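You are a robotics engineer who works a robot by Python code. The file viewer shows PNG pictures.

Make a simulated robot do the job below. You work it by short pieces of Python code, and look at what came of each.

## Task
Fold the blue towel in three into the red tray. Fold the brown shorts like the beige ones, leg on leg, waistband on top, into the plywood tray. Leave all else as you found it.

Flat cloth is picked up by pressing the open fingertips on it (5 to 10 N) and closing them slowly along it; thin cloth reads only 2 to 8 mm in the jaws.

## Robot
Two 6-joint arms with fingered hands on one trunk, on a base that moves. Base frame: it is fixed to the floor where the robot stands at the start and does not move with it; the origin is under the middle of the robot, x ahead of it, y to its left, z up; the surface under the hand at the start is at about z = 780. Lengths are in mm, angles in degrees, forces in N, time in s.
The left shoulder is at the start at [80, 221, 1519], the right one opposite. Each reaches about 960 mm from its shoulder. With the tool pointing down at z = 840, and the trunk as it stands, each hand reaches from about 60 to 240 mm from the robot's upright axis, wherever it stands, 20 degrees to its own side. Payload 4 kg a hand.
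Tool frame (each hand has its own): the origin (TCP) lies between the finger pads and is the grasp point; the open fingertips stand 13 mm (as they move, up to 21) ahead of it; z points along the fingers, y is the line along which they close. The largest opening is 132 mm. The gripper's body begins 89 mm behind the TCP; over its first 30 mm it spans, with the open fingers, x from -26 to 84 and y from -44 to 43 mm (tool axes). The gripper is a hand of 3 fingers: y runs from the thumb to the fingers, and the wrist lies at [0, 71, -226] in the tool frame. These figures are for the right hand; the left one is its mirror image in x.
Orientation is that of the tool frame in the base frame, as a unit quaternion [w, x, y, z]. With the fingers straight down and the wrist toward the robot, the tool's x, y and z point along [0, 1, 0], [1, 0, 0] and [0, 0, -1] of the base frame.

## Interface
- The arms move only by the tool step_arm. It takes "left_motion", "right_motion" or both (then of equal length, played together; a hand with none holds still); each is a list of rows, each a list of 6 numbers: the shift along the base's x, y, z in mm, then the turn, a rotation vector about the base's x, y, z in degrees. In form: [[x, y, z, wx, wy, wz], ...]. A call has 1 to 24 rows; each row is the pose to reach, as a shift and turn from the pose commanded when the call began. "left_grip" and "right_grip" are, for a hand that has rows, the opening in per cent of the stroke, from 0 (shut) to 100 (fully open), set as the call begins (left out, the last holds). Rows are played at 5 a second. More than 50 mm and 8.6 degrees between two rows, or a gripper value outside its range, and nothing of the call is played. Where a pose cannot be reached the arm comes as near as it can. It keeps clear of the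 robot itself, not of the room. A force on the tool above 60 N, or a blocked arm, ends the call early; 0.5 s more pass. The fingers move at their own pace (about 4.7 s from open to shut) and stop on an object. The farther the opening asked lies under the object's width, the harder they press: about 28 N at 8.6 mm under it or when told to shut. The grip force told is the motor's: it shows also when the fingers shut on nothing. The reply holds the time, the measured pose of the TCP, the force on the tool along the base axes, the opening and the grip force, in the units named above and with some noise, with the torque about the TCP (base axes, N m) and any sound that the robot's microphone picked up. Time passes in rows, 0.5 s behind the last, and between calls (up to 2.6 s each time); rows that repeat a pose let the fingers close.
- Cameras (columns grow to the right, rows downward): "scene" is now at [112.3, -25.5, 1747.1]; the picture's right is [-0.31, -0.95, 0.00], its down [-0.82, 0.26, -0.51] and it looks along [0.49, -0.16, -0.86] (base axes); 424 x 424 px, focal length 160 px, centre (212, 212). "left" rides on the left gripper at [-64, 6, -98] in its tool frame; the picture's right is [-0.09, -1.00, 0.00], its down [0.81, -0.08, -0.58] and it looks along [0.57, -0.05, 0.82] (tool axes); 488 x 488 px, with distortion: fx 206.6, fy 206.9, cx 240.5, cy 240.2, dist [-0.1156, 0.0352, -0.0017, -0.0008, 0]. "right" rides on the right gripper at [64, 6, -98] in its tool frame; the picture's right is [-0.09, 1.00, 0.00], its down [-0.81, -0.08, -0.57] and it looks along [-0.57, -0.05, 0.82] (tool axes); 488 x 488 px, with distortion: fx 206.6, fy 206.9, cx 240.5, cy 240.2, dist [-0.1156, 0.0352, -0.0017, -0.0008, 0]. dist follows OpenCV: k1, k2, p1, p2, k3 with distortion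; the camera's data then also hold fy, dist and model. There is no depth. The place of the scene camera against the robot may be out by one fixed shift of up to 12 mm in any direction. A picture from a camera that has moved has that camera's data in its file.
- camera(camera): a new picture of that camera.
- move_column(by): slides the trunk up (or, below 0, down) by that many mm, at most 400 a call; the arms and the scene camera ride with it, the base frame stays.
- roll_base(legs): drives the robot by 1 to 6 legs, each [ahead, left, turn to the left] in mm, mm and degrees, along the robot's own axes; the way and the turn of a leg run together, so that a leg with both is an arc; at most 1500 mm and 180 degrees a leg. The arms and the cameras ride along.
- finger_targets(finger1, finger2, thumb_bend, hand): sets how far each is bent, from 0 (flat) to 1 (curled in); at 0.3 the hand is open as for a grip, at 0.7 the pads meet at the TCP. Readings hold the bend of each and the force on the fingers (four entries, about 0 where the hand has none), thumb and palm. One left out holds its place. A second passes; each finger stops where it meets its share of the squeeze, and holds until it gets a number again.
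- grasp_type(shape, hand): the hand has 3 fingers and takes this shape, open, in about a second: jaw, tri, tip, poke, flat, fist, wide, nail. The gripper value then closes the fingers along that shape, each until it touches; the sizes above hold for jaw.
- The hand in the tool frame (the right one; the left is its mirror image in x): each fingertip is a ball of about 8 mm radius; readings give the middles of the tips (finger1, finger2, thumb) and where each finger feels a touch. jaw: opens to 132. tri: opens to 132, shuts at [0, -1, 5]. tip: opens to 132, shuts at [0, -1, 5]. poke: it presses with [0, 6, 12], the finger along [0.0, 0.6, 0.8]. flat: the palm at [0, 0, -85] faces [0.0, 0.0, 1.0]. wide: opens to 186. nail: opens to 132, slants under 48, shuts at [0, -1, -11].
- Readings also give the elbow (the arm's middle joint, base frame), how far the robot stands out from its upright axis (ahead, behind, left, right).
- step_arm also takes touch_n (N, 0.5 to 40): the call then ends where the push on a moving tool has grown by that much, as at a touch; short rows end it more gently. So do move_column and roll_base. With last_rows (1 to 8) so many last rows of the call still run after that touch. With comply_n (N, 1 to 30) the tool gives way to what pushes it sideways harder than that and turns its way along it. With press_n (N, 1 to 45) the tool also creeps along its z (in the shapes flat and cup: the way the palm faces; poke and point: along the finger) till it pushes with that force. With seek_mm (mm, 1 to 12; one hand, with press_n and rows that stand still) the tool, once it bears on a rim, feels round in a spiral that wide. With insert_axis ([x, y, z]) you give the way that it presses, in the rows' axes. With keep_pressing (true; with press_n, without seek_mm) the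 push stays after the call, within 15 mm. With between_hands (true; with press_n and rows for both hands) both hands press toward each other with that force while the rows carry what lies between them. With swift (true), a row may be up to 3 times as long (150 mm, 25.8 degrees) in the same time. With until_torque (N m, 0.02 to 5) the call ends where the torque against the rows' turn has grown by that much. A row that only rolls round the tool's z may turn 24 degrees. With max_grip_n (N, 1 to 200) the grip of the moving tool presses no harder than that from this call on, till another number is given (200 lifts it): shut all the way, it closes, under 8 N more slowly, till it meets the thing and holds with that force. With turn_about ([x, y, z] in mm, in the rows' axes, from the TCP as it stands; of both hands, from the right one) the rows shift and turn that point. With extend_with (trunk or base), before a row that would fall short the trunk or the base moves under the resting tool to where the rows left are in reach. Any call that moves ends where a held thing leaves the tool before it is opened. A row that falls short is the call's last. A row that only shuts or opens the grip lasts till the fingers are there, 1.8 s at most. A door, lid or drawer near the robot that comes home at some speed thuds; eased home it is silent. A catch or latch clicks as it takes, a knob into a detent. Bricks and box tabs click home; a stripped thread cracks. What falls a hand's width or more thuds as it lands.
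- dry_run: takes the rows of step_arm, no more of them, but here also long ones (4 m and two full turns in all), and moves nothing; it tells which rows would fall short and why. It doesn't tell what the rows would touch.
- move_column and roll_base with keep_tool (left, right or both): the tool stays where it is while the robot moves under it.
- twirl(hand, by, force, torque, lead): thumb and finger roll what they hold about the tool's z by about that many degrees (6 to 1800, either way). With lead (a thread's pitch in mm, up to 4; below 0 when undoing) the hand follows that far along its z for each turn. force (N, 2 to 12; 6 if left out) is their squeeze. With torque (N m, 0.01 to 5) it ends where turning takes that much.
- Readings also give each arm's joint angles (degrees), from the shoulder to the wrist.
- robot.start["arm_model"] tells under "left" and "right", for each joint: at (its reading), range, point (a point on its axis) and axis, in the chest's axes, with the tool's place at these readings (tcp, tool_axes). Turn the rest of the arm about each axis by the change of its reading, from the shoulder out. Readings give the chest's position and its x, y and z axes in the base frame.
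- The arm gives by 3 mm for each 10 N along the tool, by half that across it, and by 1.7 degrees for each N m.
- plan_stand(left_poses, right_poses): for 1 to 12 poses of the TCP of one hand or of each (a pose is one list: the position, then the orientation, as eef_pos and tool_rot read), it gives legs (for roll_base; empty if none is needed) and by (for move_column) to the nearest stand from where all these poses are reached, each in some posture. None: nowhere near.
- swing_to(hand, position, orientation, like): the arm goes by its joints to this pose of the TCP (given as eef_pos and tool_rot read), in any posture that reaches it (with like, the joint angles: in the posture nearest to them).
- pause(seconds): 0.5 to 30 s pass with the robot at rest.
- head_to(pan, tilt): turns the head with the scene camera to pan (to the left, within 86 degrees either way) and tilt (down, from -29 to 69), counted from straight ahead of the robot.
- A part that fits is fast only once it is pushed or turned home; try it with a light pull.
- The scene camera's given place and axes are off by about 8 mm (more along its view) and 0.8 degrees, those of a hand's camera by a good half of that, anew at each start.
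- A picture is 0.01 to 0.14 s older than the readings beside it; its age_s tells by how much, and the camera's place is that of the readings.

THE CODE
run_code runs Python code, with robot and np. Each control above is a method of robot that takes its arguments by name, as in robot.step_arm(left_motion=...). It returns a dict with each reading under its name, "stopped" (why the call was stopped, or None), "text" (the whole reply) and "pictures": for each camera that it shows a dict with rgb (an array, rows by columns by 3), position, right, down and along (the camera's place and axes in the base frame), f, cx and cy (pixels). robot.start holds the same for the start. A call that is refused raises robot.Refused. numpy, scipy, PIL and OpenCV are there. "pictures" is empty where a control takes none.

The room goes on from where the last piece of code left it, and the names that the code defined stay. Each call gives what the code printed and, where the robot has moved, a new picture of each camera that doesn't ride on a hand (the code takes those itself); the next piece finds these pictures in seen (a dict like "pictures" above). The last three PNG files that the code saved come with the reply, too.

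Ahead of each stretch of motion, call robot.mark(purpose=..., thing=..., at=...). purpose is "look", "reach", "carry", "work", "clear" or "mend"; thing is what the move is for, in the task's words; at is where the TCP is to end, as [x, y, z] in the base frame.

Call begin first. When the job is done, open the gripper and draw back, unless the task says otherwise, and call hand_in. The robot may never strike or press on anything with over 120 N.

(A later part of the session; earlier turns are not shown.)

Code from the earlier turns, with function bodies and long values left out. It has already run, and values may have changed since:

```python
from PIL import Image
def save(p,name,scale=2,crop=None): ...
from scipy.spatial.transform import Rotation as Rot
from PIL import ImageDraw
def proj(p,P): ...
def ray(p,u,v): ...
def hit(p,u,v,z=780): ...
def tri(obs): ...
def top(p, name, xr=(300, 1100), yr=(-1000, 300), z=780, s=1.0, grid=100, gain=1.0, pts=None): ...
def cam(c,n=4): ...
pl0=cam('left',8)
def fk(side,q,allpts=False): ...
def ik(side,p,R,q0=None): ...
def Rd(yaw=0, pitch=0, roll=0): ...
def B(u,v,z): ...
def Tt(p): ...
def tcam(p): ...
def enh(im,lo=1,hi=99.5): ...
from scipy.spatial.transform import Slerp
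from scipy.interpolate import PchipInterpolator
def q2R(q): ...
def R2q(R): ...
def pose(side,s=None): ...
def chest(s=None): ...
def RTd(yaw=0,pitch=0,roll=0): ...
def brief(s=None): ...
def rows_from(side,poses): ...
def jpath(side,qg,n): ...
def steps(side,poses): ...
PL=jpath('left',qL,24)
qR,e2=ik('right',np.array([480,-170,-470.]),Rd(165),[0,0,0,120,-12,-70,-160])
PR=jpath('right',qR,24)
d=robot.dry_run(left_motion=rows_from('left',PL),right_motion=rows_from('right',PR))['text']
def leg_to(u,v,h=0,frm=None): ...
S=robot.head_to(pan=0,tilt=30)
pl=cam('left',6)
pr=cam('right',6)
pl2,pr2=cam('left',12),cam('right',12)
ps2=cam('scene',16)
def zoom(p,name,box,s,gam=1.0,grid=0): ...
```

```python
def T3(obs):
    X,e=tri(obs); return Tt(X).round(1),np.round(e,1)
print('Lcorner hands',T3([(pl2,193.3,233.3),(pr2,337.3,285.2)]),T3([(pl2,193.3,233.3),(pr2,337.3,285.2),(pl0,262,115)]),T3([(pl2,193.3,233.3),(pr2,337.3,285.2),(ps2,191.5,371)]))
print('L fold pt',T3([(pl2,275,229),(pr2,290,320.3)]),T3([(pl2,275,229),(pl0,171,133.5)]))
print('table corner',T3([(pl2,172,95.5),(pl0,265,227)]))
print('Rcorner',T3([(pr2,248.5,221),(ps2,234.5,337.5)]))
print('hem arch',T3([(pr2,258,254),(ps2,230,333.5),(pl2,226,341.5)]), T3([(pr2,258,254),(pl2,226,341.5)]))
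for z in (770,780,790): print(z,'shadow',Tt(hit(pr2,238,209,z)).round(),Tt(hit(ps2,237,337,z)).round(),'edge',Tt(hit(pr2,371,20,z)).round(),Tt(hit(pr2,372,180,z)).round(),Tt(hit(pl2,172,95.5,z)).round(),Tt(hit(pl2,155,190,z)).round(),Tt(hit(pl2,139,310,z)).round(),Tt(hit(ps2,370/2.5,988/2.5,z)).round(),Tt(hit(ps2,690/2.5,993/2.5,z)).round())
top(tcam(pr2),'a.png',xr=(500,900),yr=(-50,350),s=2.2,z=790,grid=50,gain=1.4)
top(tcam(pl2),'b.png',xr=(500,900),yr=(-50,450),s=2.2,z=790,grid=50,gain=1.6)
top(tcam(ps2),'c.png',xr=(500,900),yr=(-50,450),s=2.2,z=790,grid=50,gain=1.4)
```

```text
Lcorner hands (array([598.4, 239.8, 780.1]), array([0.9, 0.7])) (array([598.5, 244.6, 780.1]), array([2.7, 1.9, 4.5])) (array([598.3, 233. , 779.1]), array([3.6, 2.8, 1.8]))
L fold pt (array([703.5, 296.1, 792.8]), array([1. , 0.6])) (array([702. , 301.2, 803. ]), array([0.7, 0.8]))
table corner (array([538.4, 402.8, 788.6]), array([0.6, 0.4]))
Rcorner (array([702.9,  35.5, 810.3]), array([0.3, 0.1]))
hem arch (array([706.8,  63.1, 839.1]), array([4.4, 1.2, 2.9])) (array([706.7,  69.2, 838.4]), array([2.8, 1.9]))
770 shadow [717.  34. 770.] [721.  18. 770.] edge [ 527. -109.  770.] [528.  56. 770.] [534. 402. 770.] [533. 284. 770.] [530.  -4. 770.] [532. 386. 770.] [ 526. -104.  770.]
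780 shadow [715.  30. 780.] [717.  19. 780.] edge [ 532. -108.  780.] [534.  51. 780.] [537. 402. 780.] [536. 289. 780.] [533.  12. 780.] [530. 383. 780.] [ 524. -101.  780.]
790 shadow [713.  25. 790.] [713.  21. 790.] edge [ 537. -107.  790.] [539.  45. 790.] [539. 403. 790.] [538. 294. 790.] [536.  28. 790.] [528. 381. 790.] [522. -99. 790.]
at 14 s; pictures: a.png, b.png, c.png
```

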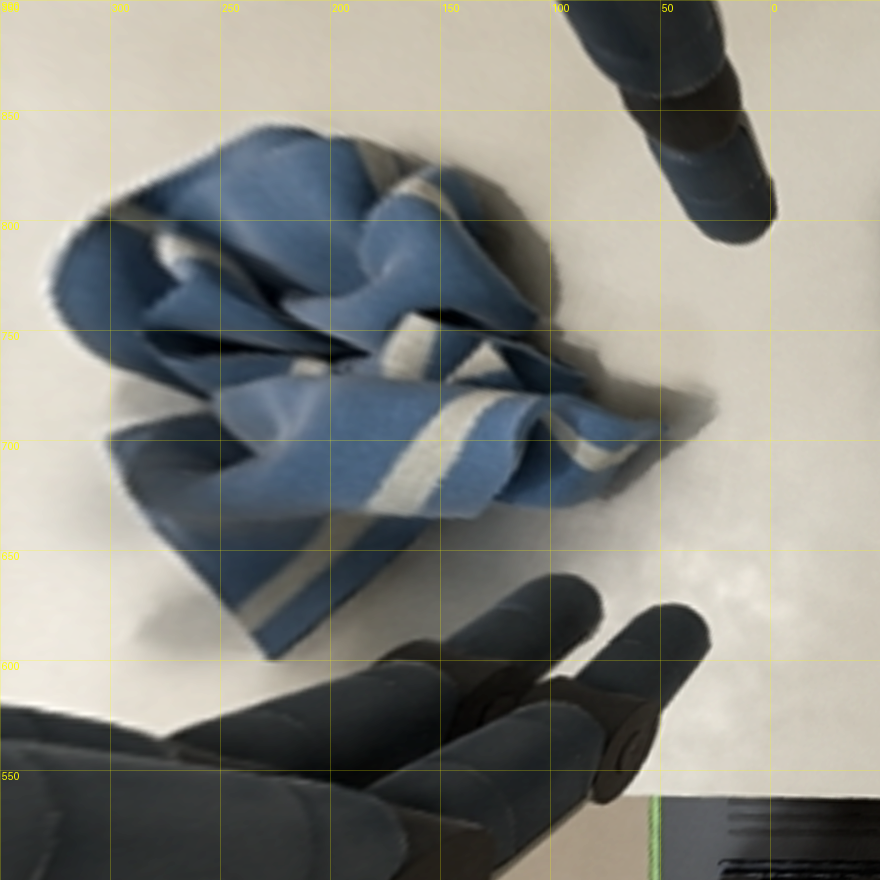

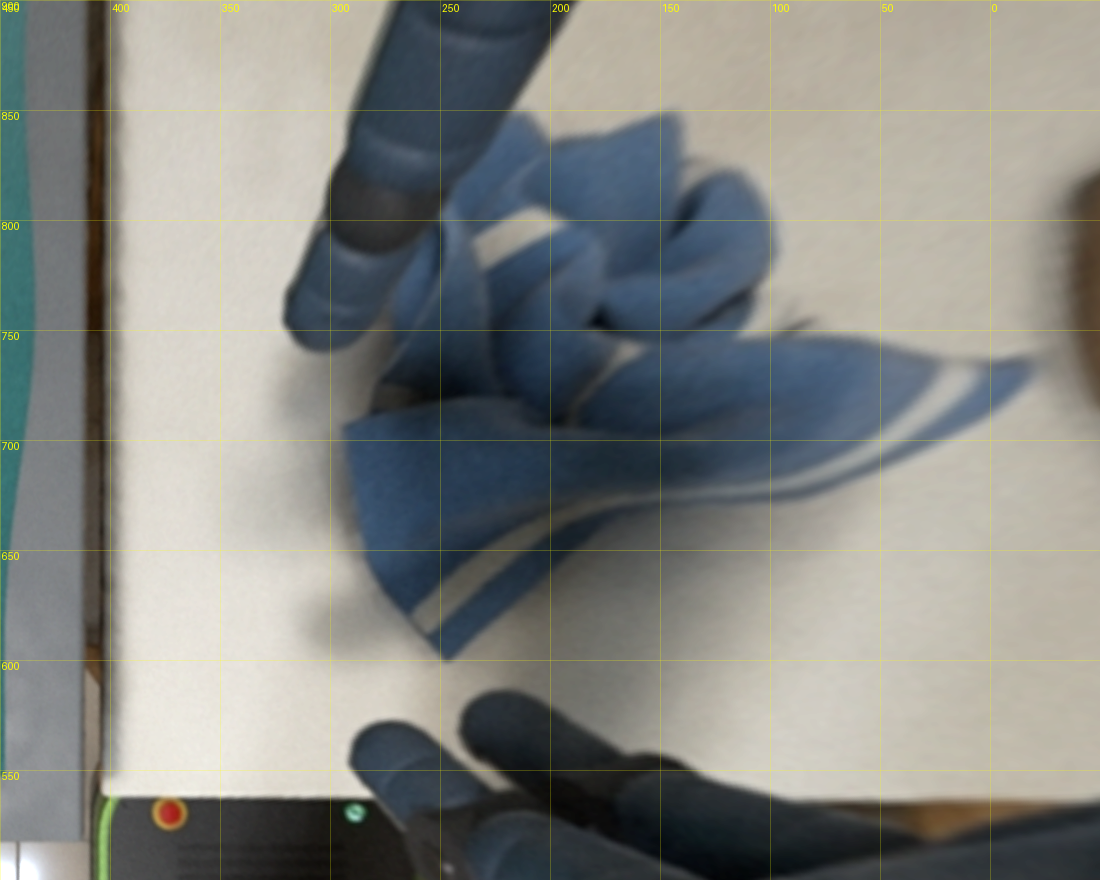

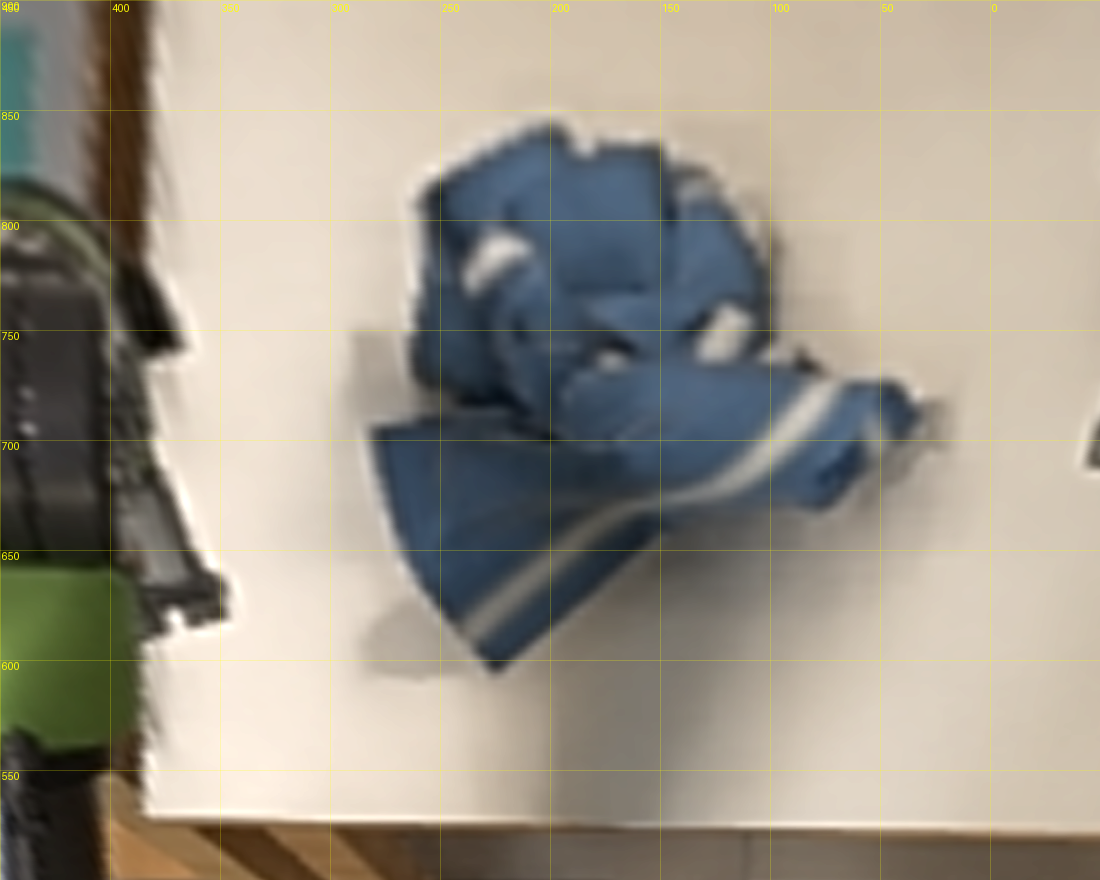

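```python
print(S['left_fingertips'],S['right_fingertips'],S['left_bend'])
def smooth(t): return t*t*(3-2*t)
def mkpath(side,wps,n,ease=True,times=None):
    """wps: list of (Tpos, R or None). spline from the present pose"""
    p0,R0_=pose(side); P=[p0]; Rs=[R0_]
    for p,R in wps: P.append(B(*p)); Rs.append(Rs[-1] if R is None else R)
    P=np.array(P)
    if times is None:
        d=[max(np.linalg.norm(P[i+1]-P[i]),4*np.degrees(Rot.from_matrix(Rs[i+1]@Rs[i].T).magnitude()),1e-3) for i in range(len(P)-1)]
        tt=np.r_[0,np.cumsum(d)]/np.sum(d)
    else: tt=np.r_[0,times]/times[-1]
    f=PchipInterpolator(tt,P); sl=Slerp(tt,Rot.from_matrix(Rs))
    ts=np.arange(1,n+1)/n
    if ease: ts=0.5*ts+0.5*smooth(ts)
    ts=np.clip(ts,0,1)
    return [(f(t),sl(t).as_matrix()) for t in ts]
def check(side,poses,q0=None,ch=None):
    c,C=ch or chest(); q=np.array(S[side+'_joint angles'] if q0 is None else q0,float); es=[];qs=[]
    for p,R in poses:
        q,e=ik(side,C.T@(p-c),C.T@R,q); es.append(e); qs.append(q)
    return np.array(es),np.array(qs)
def go(L=None,R=None,n=None,lg=None,rg=None,ease=True,times=None,hold=0,dry=False,speed=30,force=False,**kw):
    global S
    if n is None:
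        n=2
        for sd,w in (('left',L),('right',R)):
            if w:
                pp=[pose(sd)]+mkpath(sd,w,40,False,times)
                ln=sum(np.linalg.norm(b[0]-a[0]) for a,b in zip(pp,pp[1:])); an=sum(np.degrees(Rot.from_matrix(b[1]@a[1].T).magnitude()) for a,b in zip(pp,pp[1:]))
                n=max(n,int(np.ceil(ln/speed)),int(np.ceil(an/5.5)))
        n=min(n,24-hold)
    a={}
    for sd,w,g in (('left',L,lg),('right',R,rg)):
        if w:
            pp=mkpath(sd,w,n,ease,times); pp+=[pp[-1]]*hold
            a[sd+'_motion']=rows_from(sd,pp)
            if g is not None: a[sd+'_grip']=g
    d=robot.dry_run(**{k:v for k,v in a.items() if k.endswith('motion')})['text']
    if dry or (not d.startswith('every row') and not force):
        print('DRY',n,d); return False
    S=robot.step_arm(**a,**kw); brief(); return True
robot.mark(purpose='reach',thing='blue towel',at=list(B(630,241,850)))
go(L=[((628,243,850),RTd(-168))],R=[((700,25,870),RTd(165))],lg=38,rg=38)
print(S['left_fingertips'],S['right_fingertips'],S['left_bend'])
pl3,pr3=cam('left',8),cam('right',8); save(pl3,'l.png',2); zoom(pr3,'r.png',(130,110,380,360),4,0.8,20)
```

```text
[[-11.9, 43.2, 5.5], [12.3, 44.4, 5.5], [0.4, -44.8, 4.0]] [[11.7, 43.8, 5.1], [-11.5, 43.6, 5.0], [0.5, -45.2, 4.9]] [0.48, 0.48, 0.48]
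t 16.5 stopped None base(T) [212. 139.] head 0.0 chest z 1408.7
  left T [628.  243.7 849.9] yaw -168.0 z [-0.  0. -1.] F [ 0.2 -0.1  0.3] gap 50.3 grip 0.0 ff [0.0, 0.1, 0.0, 0.1, 0.0, 0.1] q [ -26  -12    0  116  -25  -72 -140]
  right T [701.2  24.6 869.8] yaw 164.8 z [-0. -0. -1.] F [ 0.1 -0.1  0.6] gap 49.5 grip 0.1 ff [0.1, 0.1, 0.0, 0.0, 0.1, 0.0] q [ -20   -2    0  109  -23  -74 -145]
   ["left joints allow a turn about the tool's z of: [20.0, -70.0]", "right joints allow a turn about the tool's z of: [70.0, -20.0]"]
[[-12.4, 32.8, 4.9], [11.8, 33.2, 4.6], [-0.6, -33.5, 4.5]] [[11.9, 33.7, 5.4], [-12.4, 33.0, 5.7], [0.4, -34.3, 3.9]] [0.55, 0.55, 0.55]
at 17 s; pictures: scene, l.png, r.png
```

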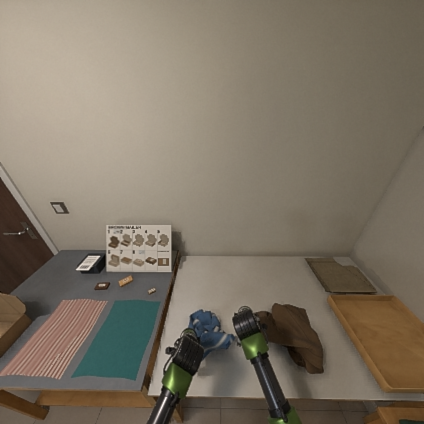

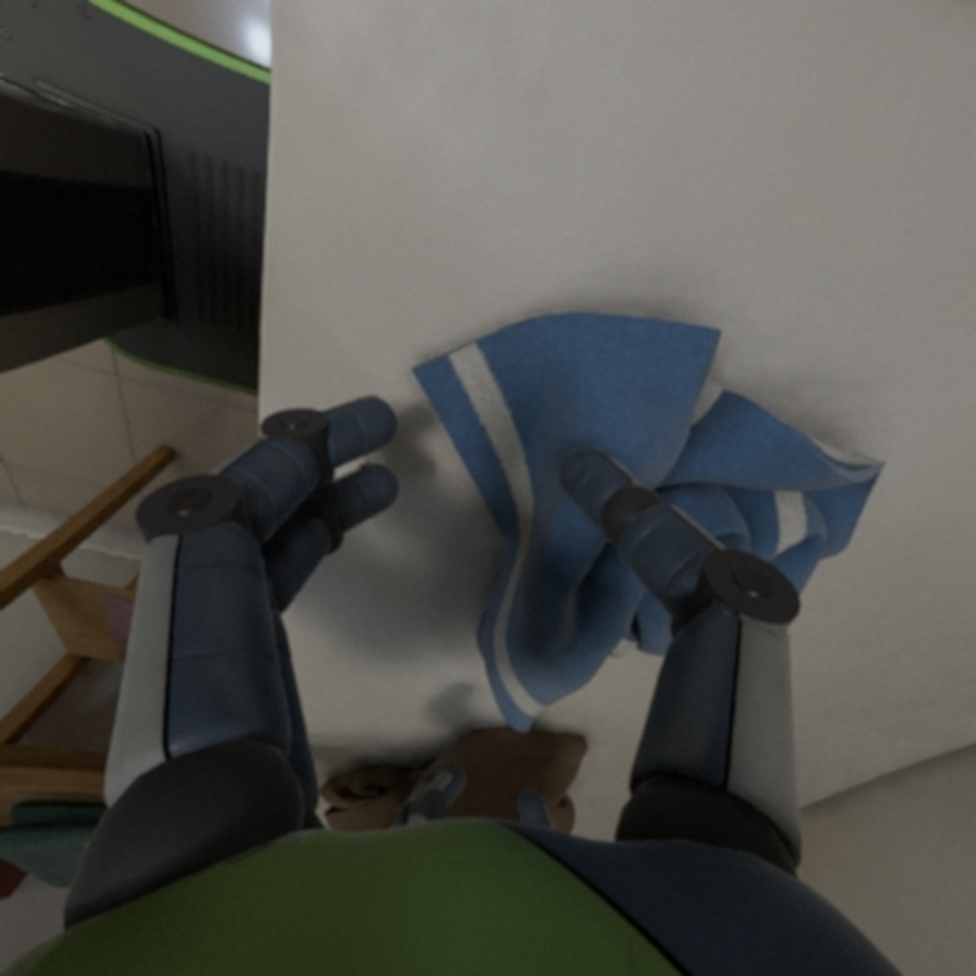

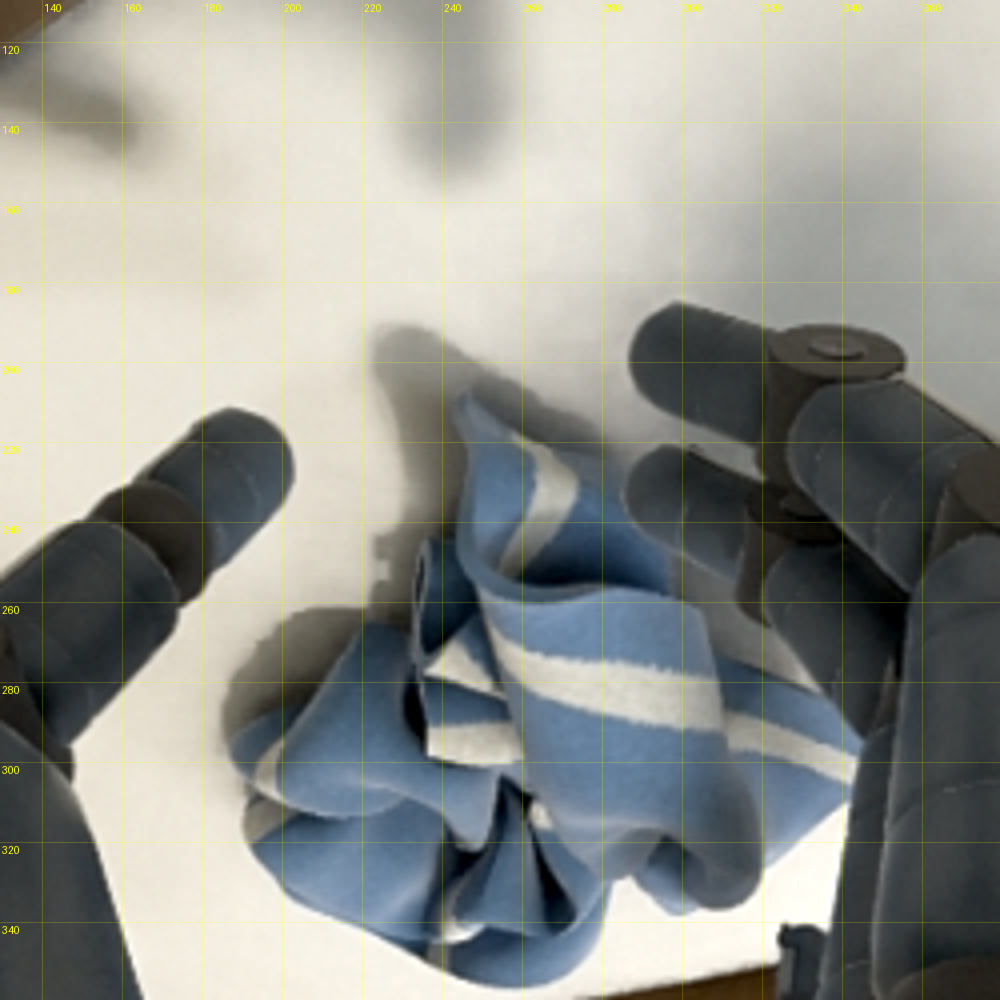

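```python
pr3=cam('right',16)
zoom(pr3,'a.png',(215,185,325,295),9,0.8,10)
print('Rc',T3([(pr2,248.5,221),(pr3,245.5,207.7)]),T3([(pr2,248.5,221),(pr3,245.5,207.7),(ps2,234.5,337.5)]))
print('shadow',T3([(pr2,238,209),(pr3,226,191)]))
print('stripe end',T3([(pr2,257.5,227),(pr3,256,218)]))
print('stripe bend',T3([(pr2,269.5,236.5),(pr3,273.5,233)]))
print('stripe under',T3([(pr2,257,251),(pr3,256,252)]))
print('arch',T3([(pr2,292,258.5),(pr3,304.5,262)]))
print('Lc',T3([(pl2,193.3,233.3),(pl3,207,184.5)]),T3([(pl2,193.3,233.3),(pl3,207,184.5),(pl0,262,115)]),T3([(pr2,337.3,285.2),(pl3,207,184.5)]))
print('L stripe',T3([(pl2,210.5,227.5),(pl3,238,171.5)]))
```

```text
Rc (array([706.6,  51.1, 782.4]), array([0.6, 0.8])) (array([702. ,  35.8, 812.1]), array([1.1, 1.8, 0.1]))
shadow (array([714.4,  25.4, 789.8]), array([0.9, 1.3]))
stripe end (array([700.4,  71.9, 771.2]), array([0.3, 0.5]))
stripe bend (array([691.6, 137.8, 710.4]), array([0.3, 0.5]))
stripe under (array([705. ,  72.9, 826.4]), array([0.3, 0.5]))
arch (array([664.7, 127.2, 798.2]), array([0.1, 0.2]))
Lc (array([599.7, 239.6, 779.3]), array([0., 0.])) (array([600.5, 248.4, 794.9]), array([1.2, 3.5, 1. ])) (array([598.5, 239.7, 780.2]), array([0.7, 1.6]))
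L stripe (array([621.4, 257.3, 777.7]), array([0.1, 0.2]))
at 17 s; pictures: a.png
```

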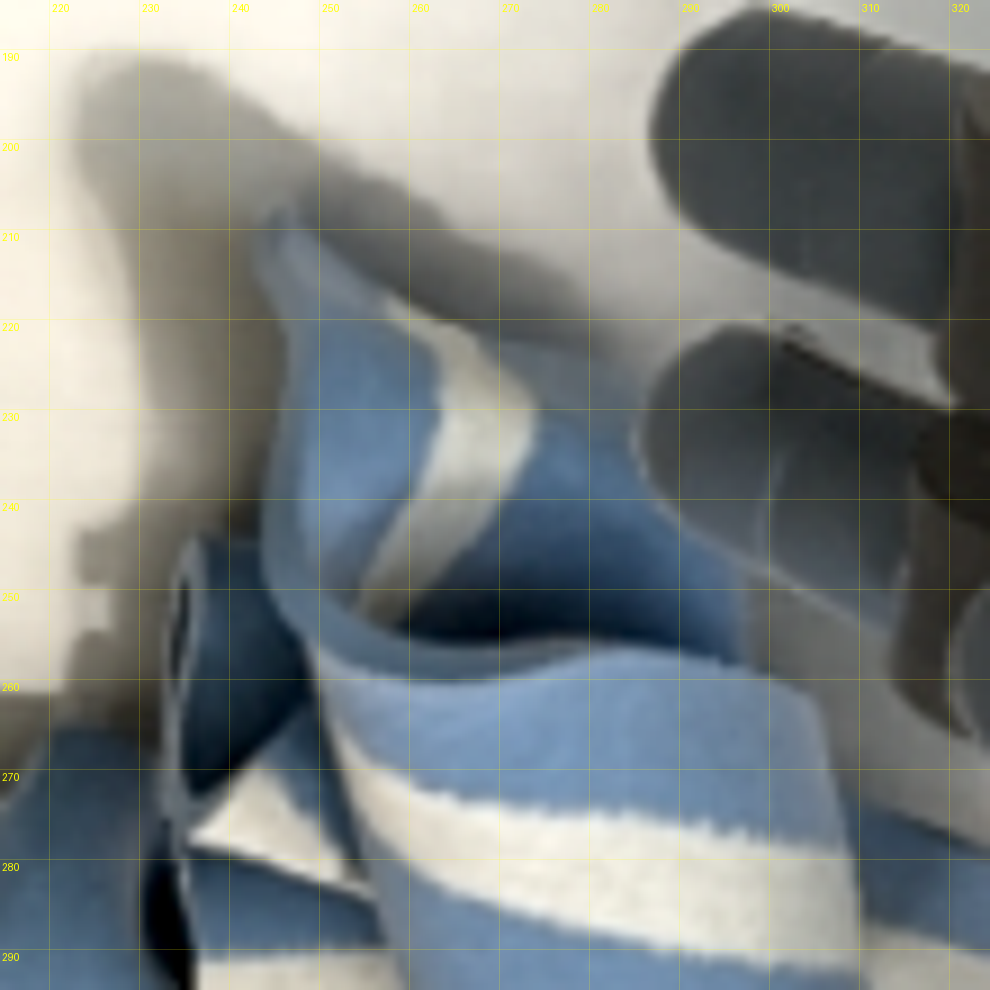

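```python
robot.mark(purpose='reach',thing='blue towel',at=list(B(629,238,795)))
go(L=[((629,238,802),RTd(-172))],R=[((703,55,835),RTd(178)),((703,61,802),RTd(179))],n=5)
def still(n,sides=('left','right'),lg=None,rg=None,**kw):
    global S
    a={}
    for sd,g in (('left',lg),('right',rg)):
        if sd in sides:
            a[sd+'_motion']=[[0]*6]*n
            if g is not None: a[sd+'_grip']=g
    S=robot.step_arm(**a,**kw); brief()
still(4,press_n=6)
pl4,pr4=cam('left',4),cam('right',4); save(pl4,'l.png',2); save(pr4,'r.png',2)
```

```text
t 18.1 stopped None base(T) [212. 139.] head 0.0 chest z 1408.7
  left T [628.6 237.7 802.2] yaw -172.2 z [ 0. -0. -1.] F [0.4 0.3 0.7] gap 50.3 grip 0.2 ff [0.0, 0.0, 0.0, 0.0, 0.0, 0.0] q [ -26  -13    0  108  -24  -62 -140]
  right T [702.4  61.  801.6] yaw 179.3 z [ 0.01 -0.   -1.  ] F [-0.1 -0.6  0.6] gap 49.5 grip 0.1 ff [0.0, 0.0, 0.0, 0.1, 0.1, 0.0] q [ -23   -2    0   98  -18  -59 -152]
   ["left joints allow a turn about the tool's z of: [20.0, -80.0]", "right joints allow a turn about the tool's z of: [100.0, -10.0]"]
t 19.2 stopped None base(T) [212. 139.] head 0.0 chest z 1408.8
  left T [628.9 237.9 800. ] yaw -172.0 z [ 0.01 -0.   -1.  ] F [0.9 0.1 3.8] gap 49.5 grip 0.1 ff [0.0, 0.0, 0.0, 0.0, 0.0, 0.1] q [ -26  -13    0  108  -24  -62 -140]
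  right T [703.   60.9 794.9] yaw 179.3 z [ 0.01 -0.   -1.  ] F [0.4 0.7 2.3] gap 49.5 grip 0.1 ff [1.0, 1.1, 0.1, 0.1, 0.0, 0.1] q [ -23   -2    0   96  -18  -58 -152]
   ["left joints allow a turn about the tool's z of: [20.0, -80.0]", "right joints allow a turn about the tool's z of: [100.0, -10.0]"]
at 19 s; pictures: scene, l.png, r.png
```

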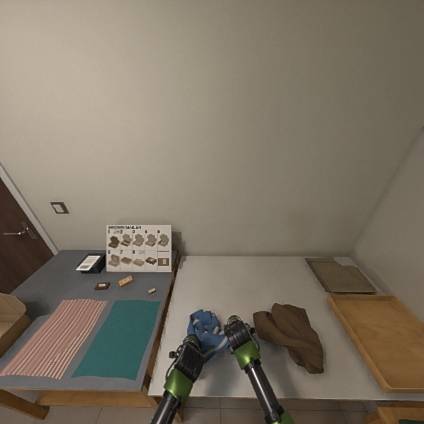

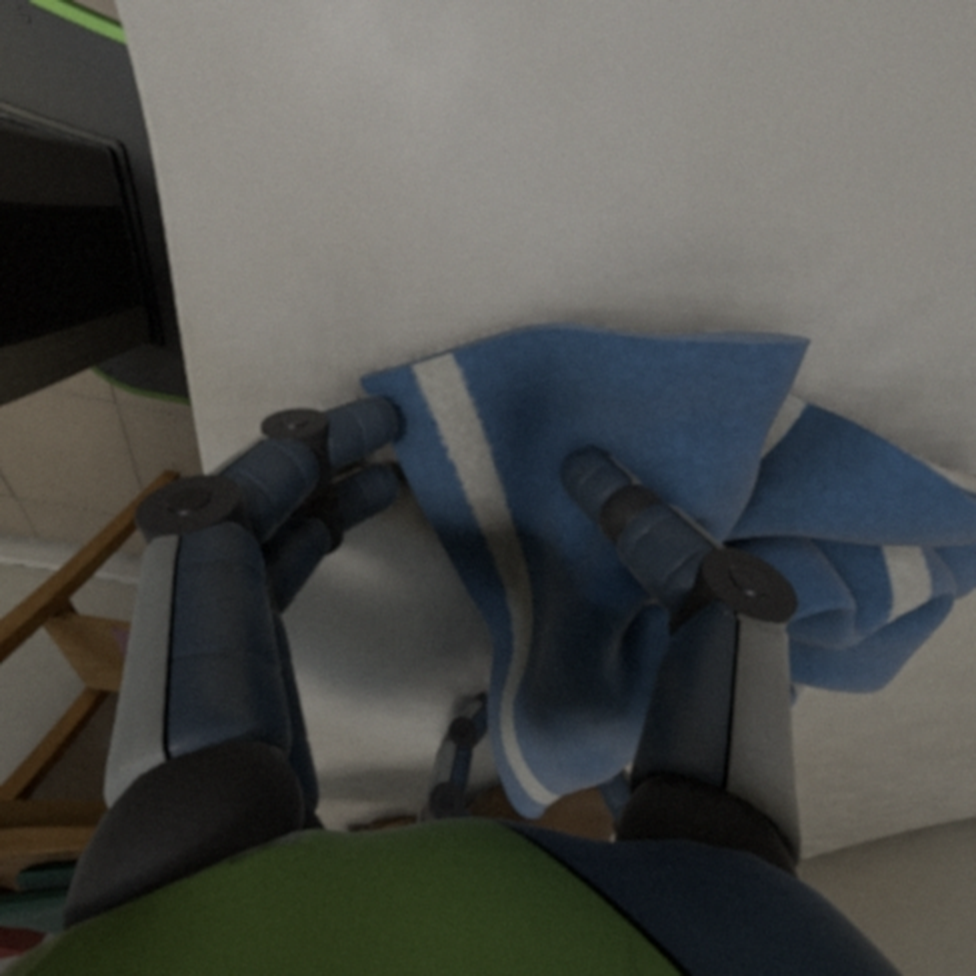

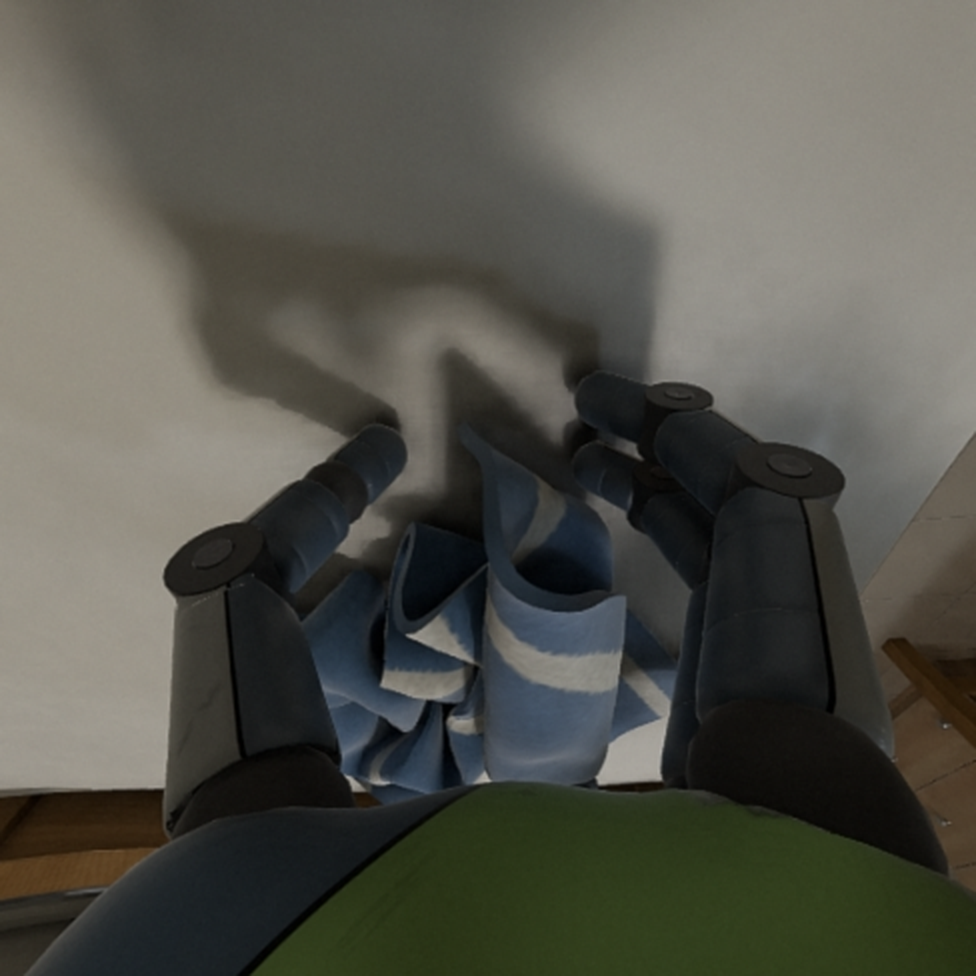

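```python
pr4=cam('right',12)
zoom(pr4,'a.png',(180,170,330,320),7,0.6,10)
print('Rc',T3([(pr3,245.5,207.7),(pr4,233,212)]),T3([(pr2,248.5,221),(pr3,245.5,207.7),(pr4,233,212)]))
print('shadow',Tt(hit(pr4,224,174,782)))
```

```text
Rc (array([705.4,  48.8, 789.1]), array([1. , 1.8])) (array([706.7,  51.9, 782.1]), array([0.7, 1.1, 2. ]))
shadow [708.7239838   30.12315341 782.        ]
at 19 s; pictures: a.png
```

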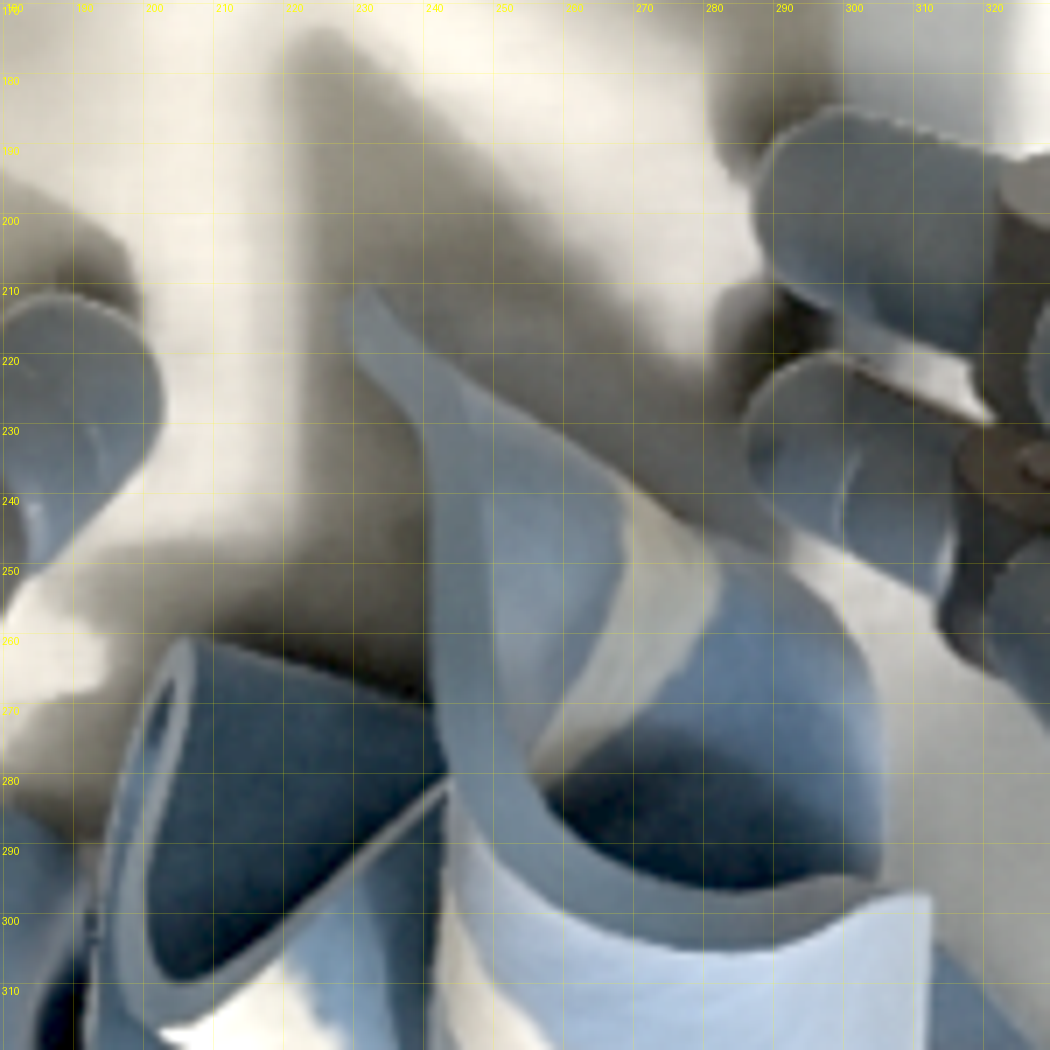

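```python
robot.mark(purpose='work',thing='blue towel',at=list(B(629,238,795)))
still(11,lg=0,rg=0,press_n=6)
print(S['left_fingertips'],S['right_fingertips'])
pl,pr=cam('left',4),cam('right',4); save(pl,'l.png',2); save(pr,'r.png',2)
```

```text
t 24.8 stopped None base(T) [212. 139.] head 0.0 chest z 1408.7
  left T [628.5 237.6 797.3] yaw -172.1 z [ 0. -0. -1.] F [-0.2  0.6  4.6] gap 2.7 grip 28.0 ff [0.0, 0.0, 0.0, 0.1, 0.0, 0.0] q [ -26  -13    0  107  -24  -62 -140]
  right T [702.5  61.3 794.3] yaw 179.3 z [ 0.  0. -1.] F [-0.9 -0.8  6.5] gap 0.0 grip 28.2 ff [0.1, 6.5, 0.0, 0.1, 0.0, 0.1] q [ -23   -2    0   96  -17  -58 -152]
   ["left joints allow a turn about the tool's z of: [20.0, -80.0]", "right joints allow a turn about the tool's z of: [100.0, -10.0]"]
[[-11.9, 4.5, 5.1], [12.2, 4.0, 5.3], [0.1, -13.3, 3.2]] [[11.7, 1.7, 3.8], [-12.4, 5.4, 5.2], [0.6, -3.7, 4.1]]
at 25 s; pictures: scene, l.png, r.png
```

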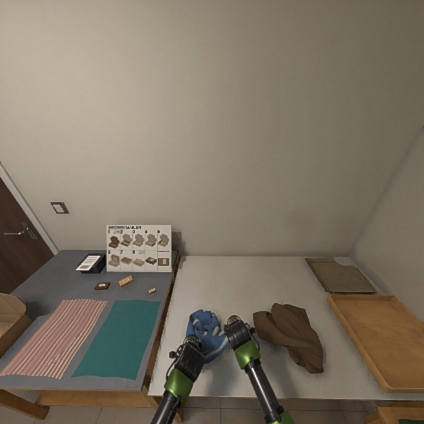

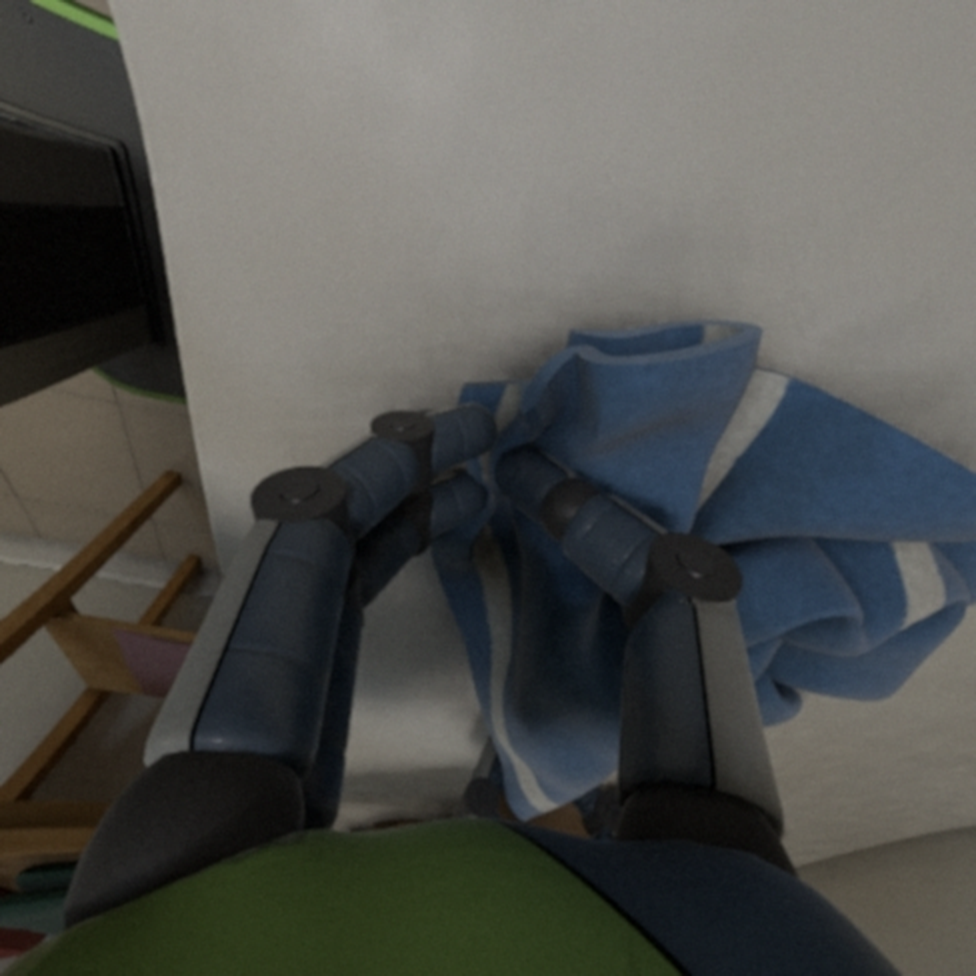

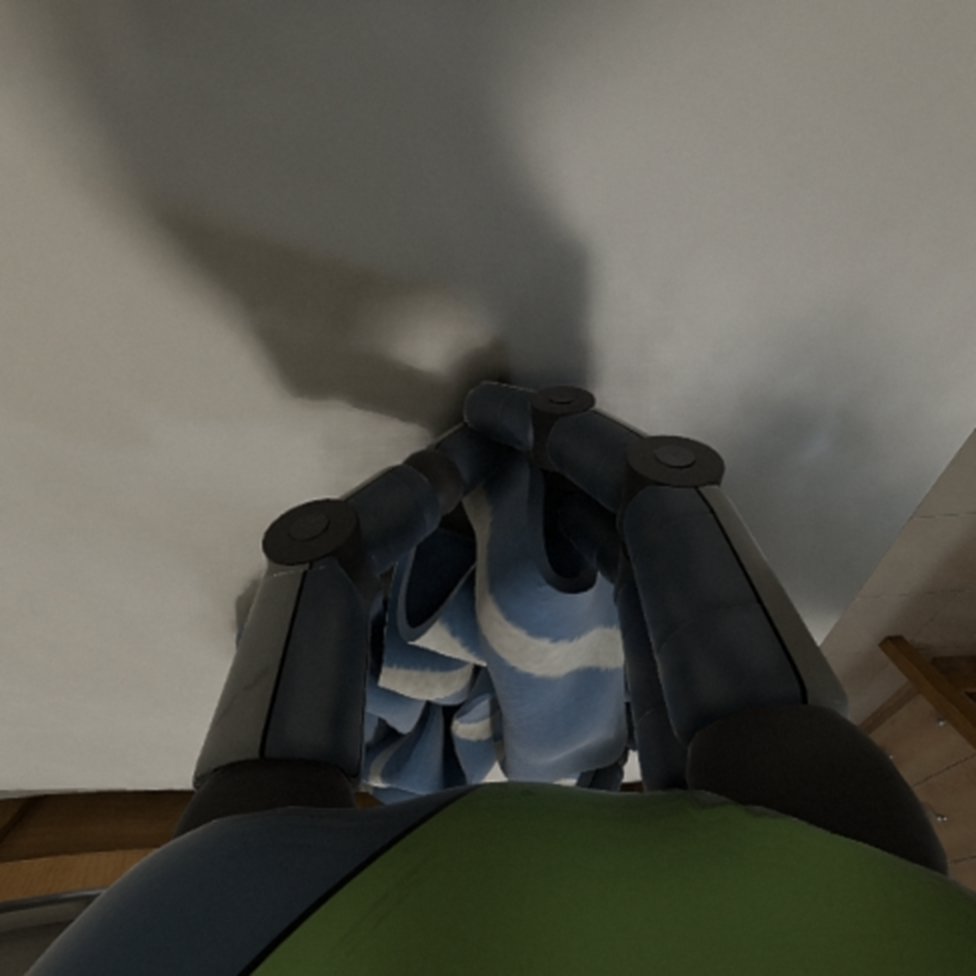

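```python
robot.mark(purpose='work',thing='blue towel',at=list(B(740,270,1080)))
go(L=[((632,240,850),None),((740,270,1080),RTd(-168))],R=[((703,60,850),None),((740,40,1080),RTd(168))],n=13)
pl,pr=cam('left',4),cam('right',4); save(pl,'l.png',2); save(pr,'r.png',2)
ps=cam('scene',6); zoom(ps,'s.png',(130,230,300,400),6,0.8)
```

```text
t 28.6 stopped None base(T) [212. 139.] head 0.0 chest z 1408.7
  left T [ 740.   270.4 1077.9] yaw -167.8 z [-0. -0. -1.] F [ 0.5 -0.2 -0.4] gap 2.3 grip 27.9 ff [0.0, 0.0, 0.0, 0.0, 0.0, 0.0] q [ -16   17    0  124  -18 -104 -162]
  right T [ 740.9   39.4 1077.3] yaw 168.0 z [ 0. -0. -1.] F [-0.1  0.4 -1.1] gap 0.0 grip 27.6 ff [0.0, 0.1, 0.0, 0.0, 0.0, 0.0] q [ -20   18    0  122  -20 -104 -160]
   ["left joints allow a turn about the tool's z of: [10.0, -30.0]", "right joints allow a turn about the tool's z of: [30.0, -10.0]"]
at 29 s; pictures: scene, l.png, r.png, s.png
```

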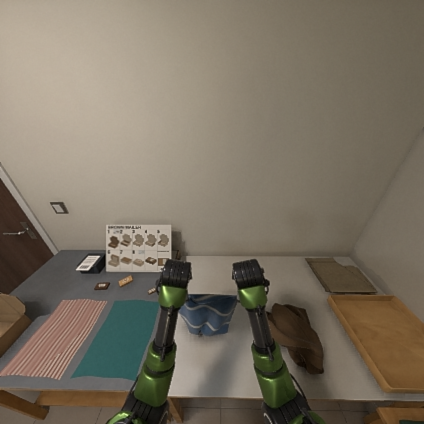

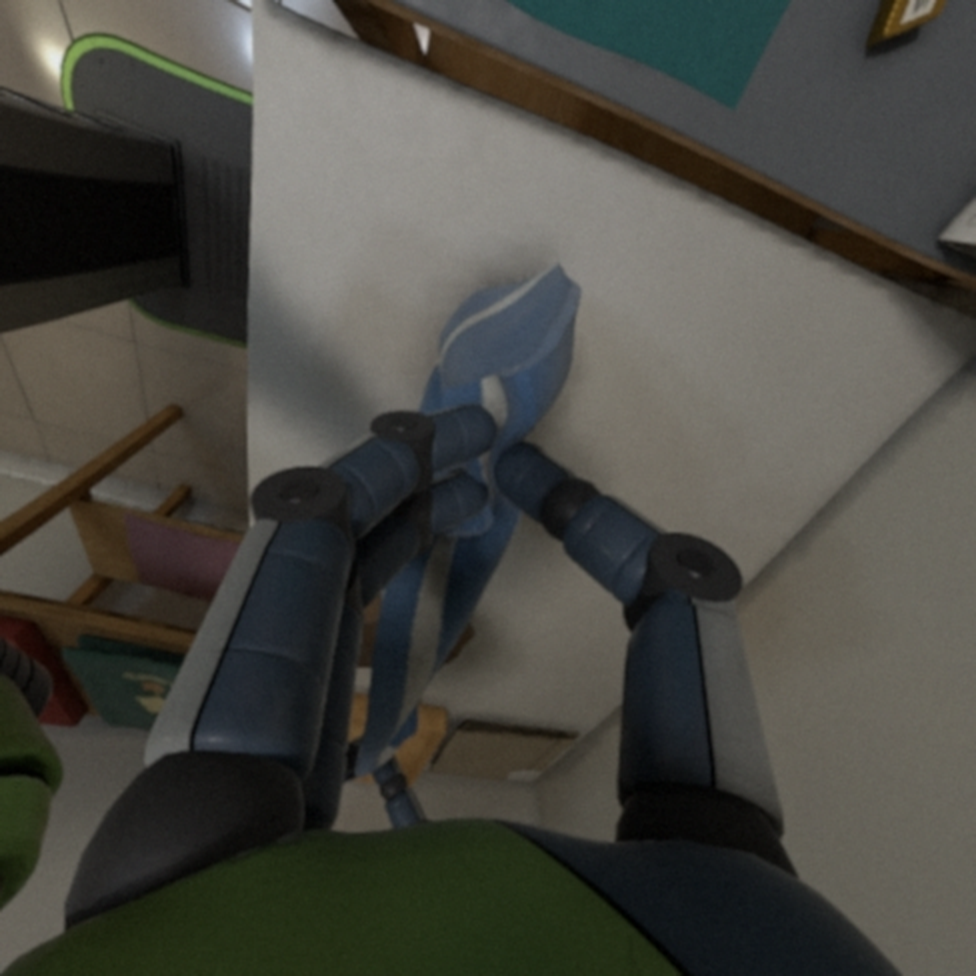

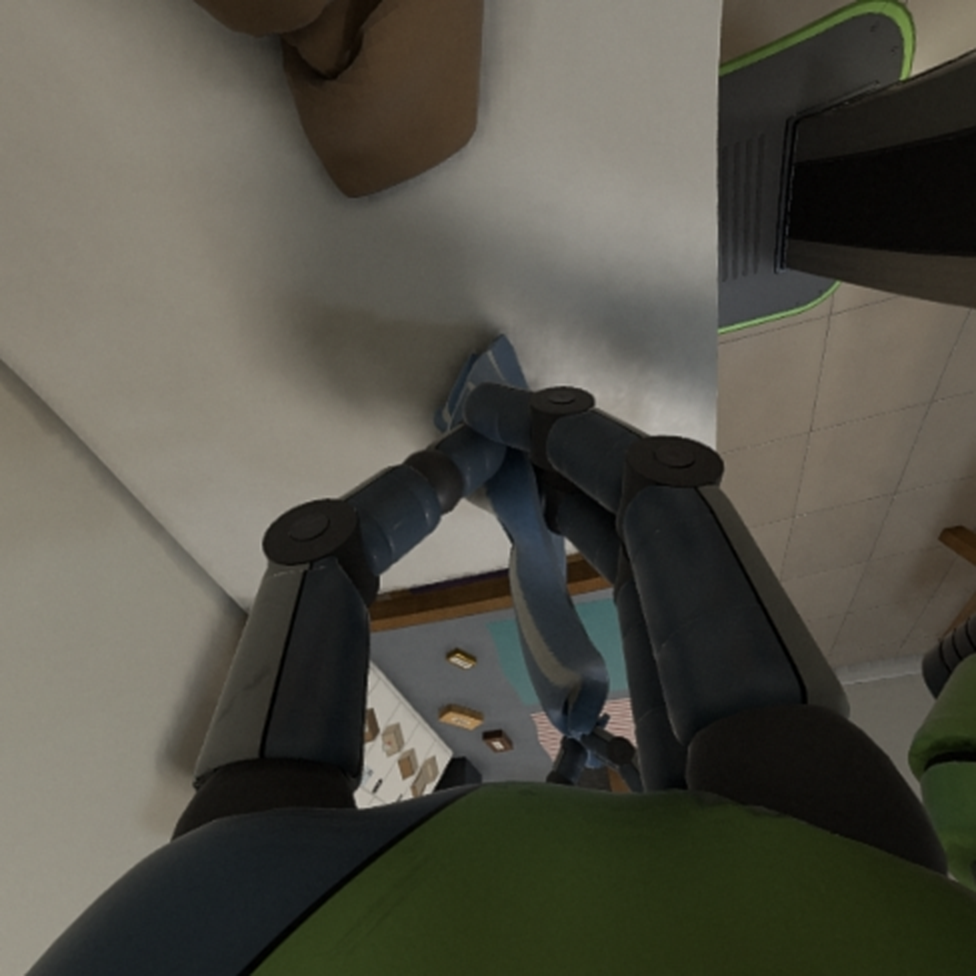

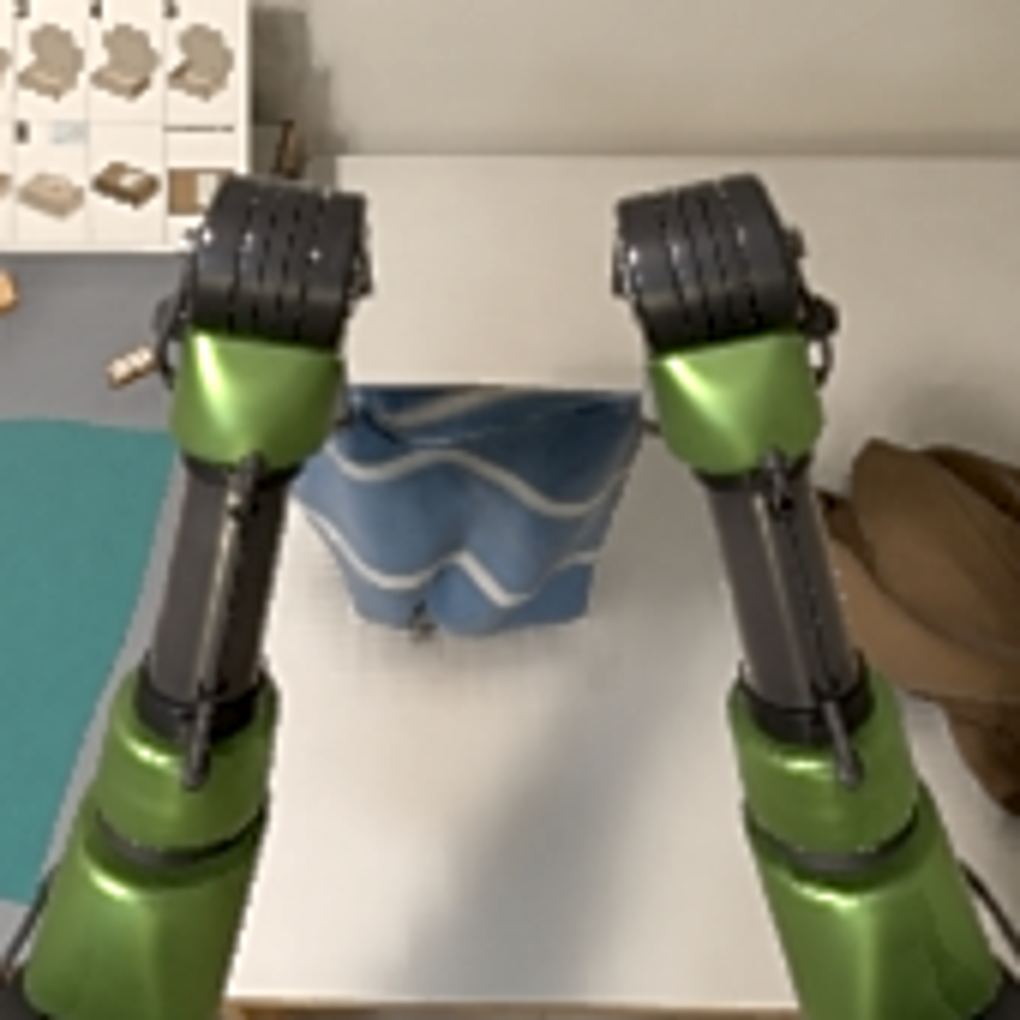

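```python
robot.mark(purpose='work',thing='blue towel',at=list(B(900,280,1350)))
go(L=[((900,278,1230),None)],R=[((900,42,1230),None)],n=9)
S=robot.move_column(by=130); brief()
pl,pr=cam('left',4),cam('right',4); save(pl,'l.png',2); save(pr,'r.png',2)
ps=cam('scene',8); zoom(ps,'s.png',(130,190,300,380),5.5,0.8)
```

```text
t 30.9 stopped None base(T) [212. 139.] head 0.0 chest z 1408.6
  left T [ 900.2  278.2 1229.9] yaw -167.8 z [-0. -0. -1.] F [-0.1 -0.5 -0.1] gap 2.3 grip 27.9 ff [0.0, 0.0, 0.1, 0.0, 0.1, 0.0] q [ -10   51    0   94  -15 -106 -166]
  right T [ 899.6   42.5 1230.2] yaw 168.0 z [ 0.  0. -1.] F [-0.2  0.6  0.6] gap 0.0 grip 28.2 ff [0.0, 0.0, 0.0, 0.0, 0.0, 0.0] q [ -14   52    0   92  -17 -106 -164]
   ["left joints allow a turn about the tool's z of: [0.0, -40.0]", "right joints allow a turn about the tool's z of: [40.0, -10.0]"]
t 33.3 stopped None base(T) [212. 139.] head 0.0 chest z 1538.8
  left T [ 900.8  277.6 1358.9] yaw -167.8 z [-0. -0. -1.] F [ 0.5 -0.1 -0.7] gap 2.3 grip 28.2 ff [0.0, 0.0, 0.0, 0.0, 0.1, 0.0] q [ -10   51    0   94  -15 -106 -166]
  right T [ 900.7   42.3 1359.7] yaw 168.0 z [ 0.  0. -1.] F [-1.   0.4  0.7] gap 0.0 grip 27.8 ff [0.1, 0.1, 0.0, 0.0, 0.1, 0.0] q [ -14   52    0   92  -17 -105 -164]
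at 35 s; pictures: scene, l.png, r.png, s.png
```

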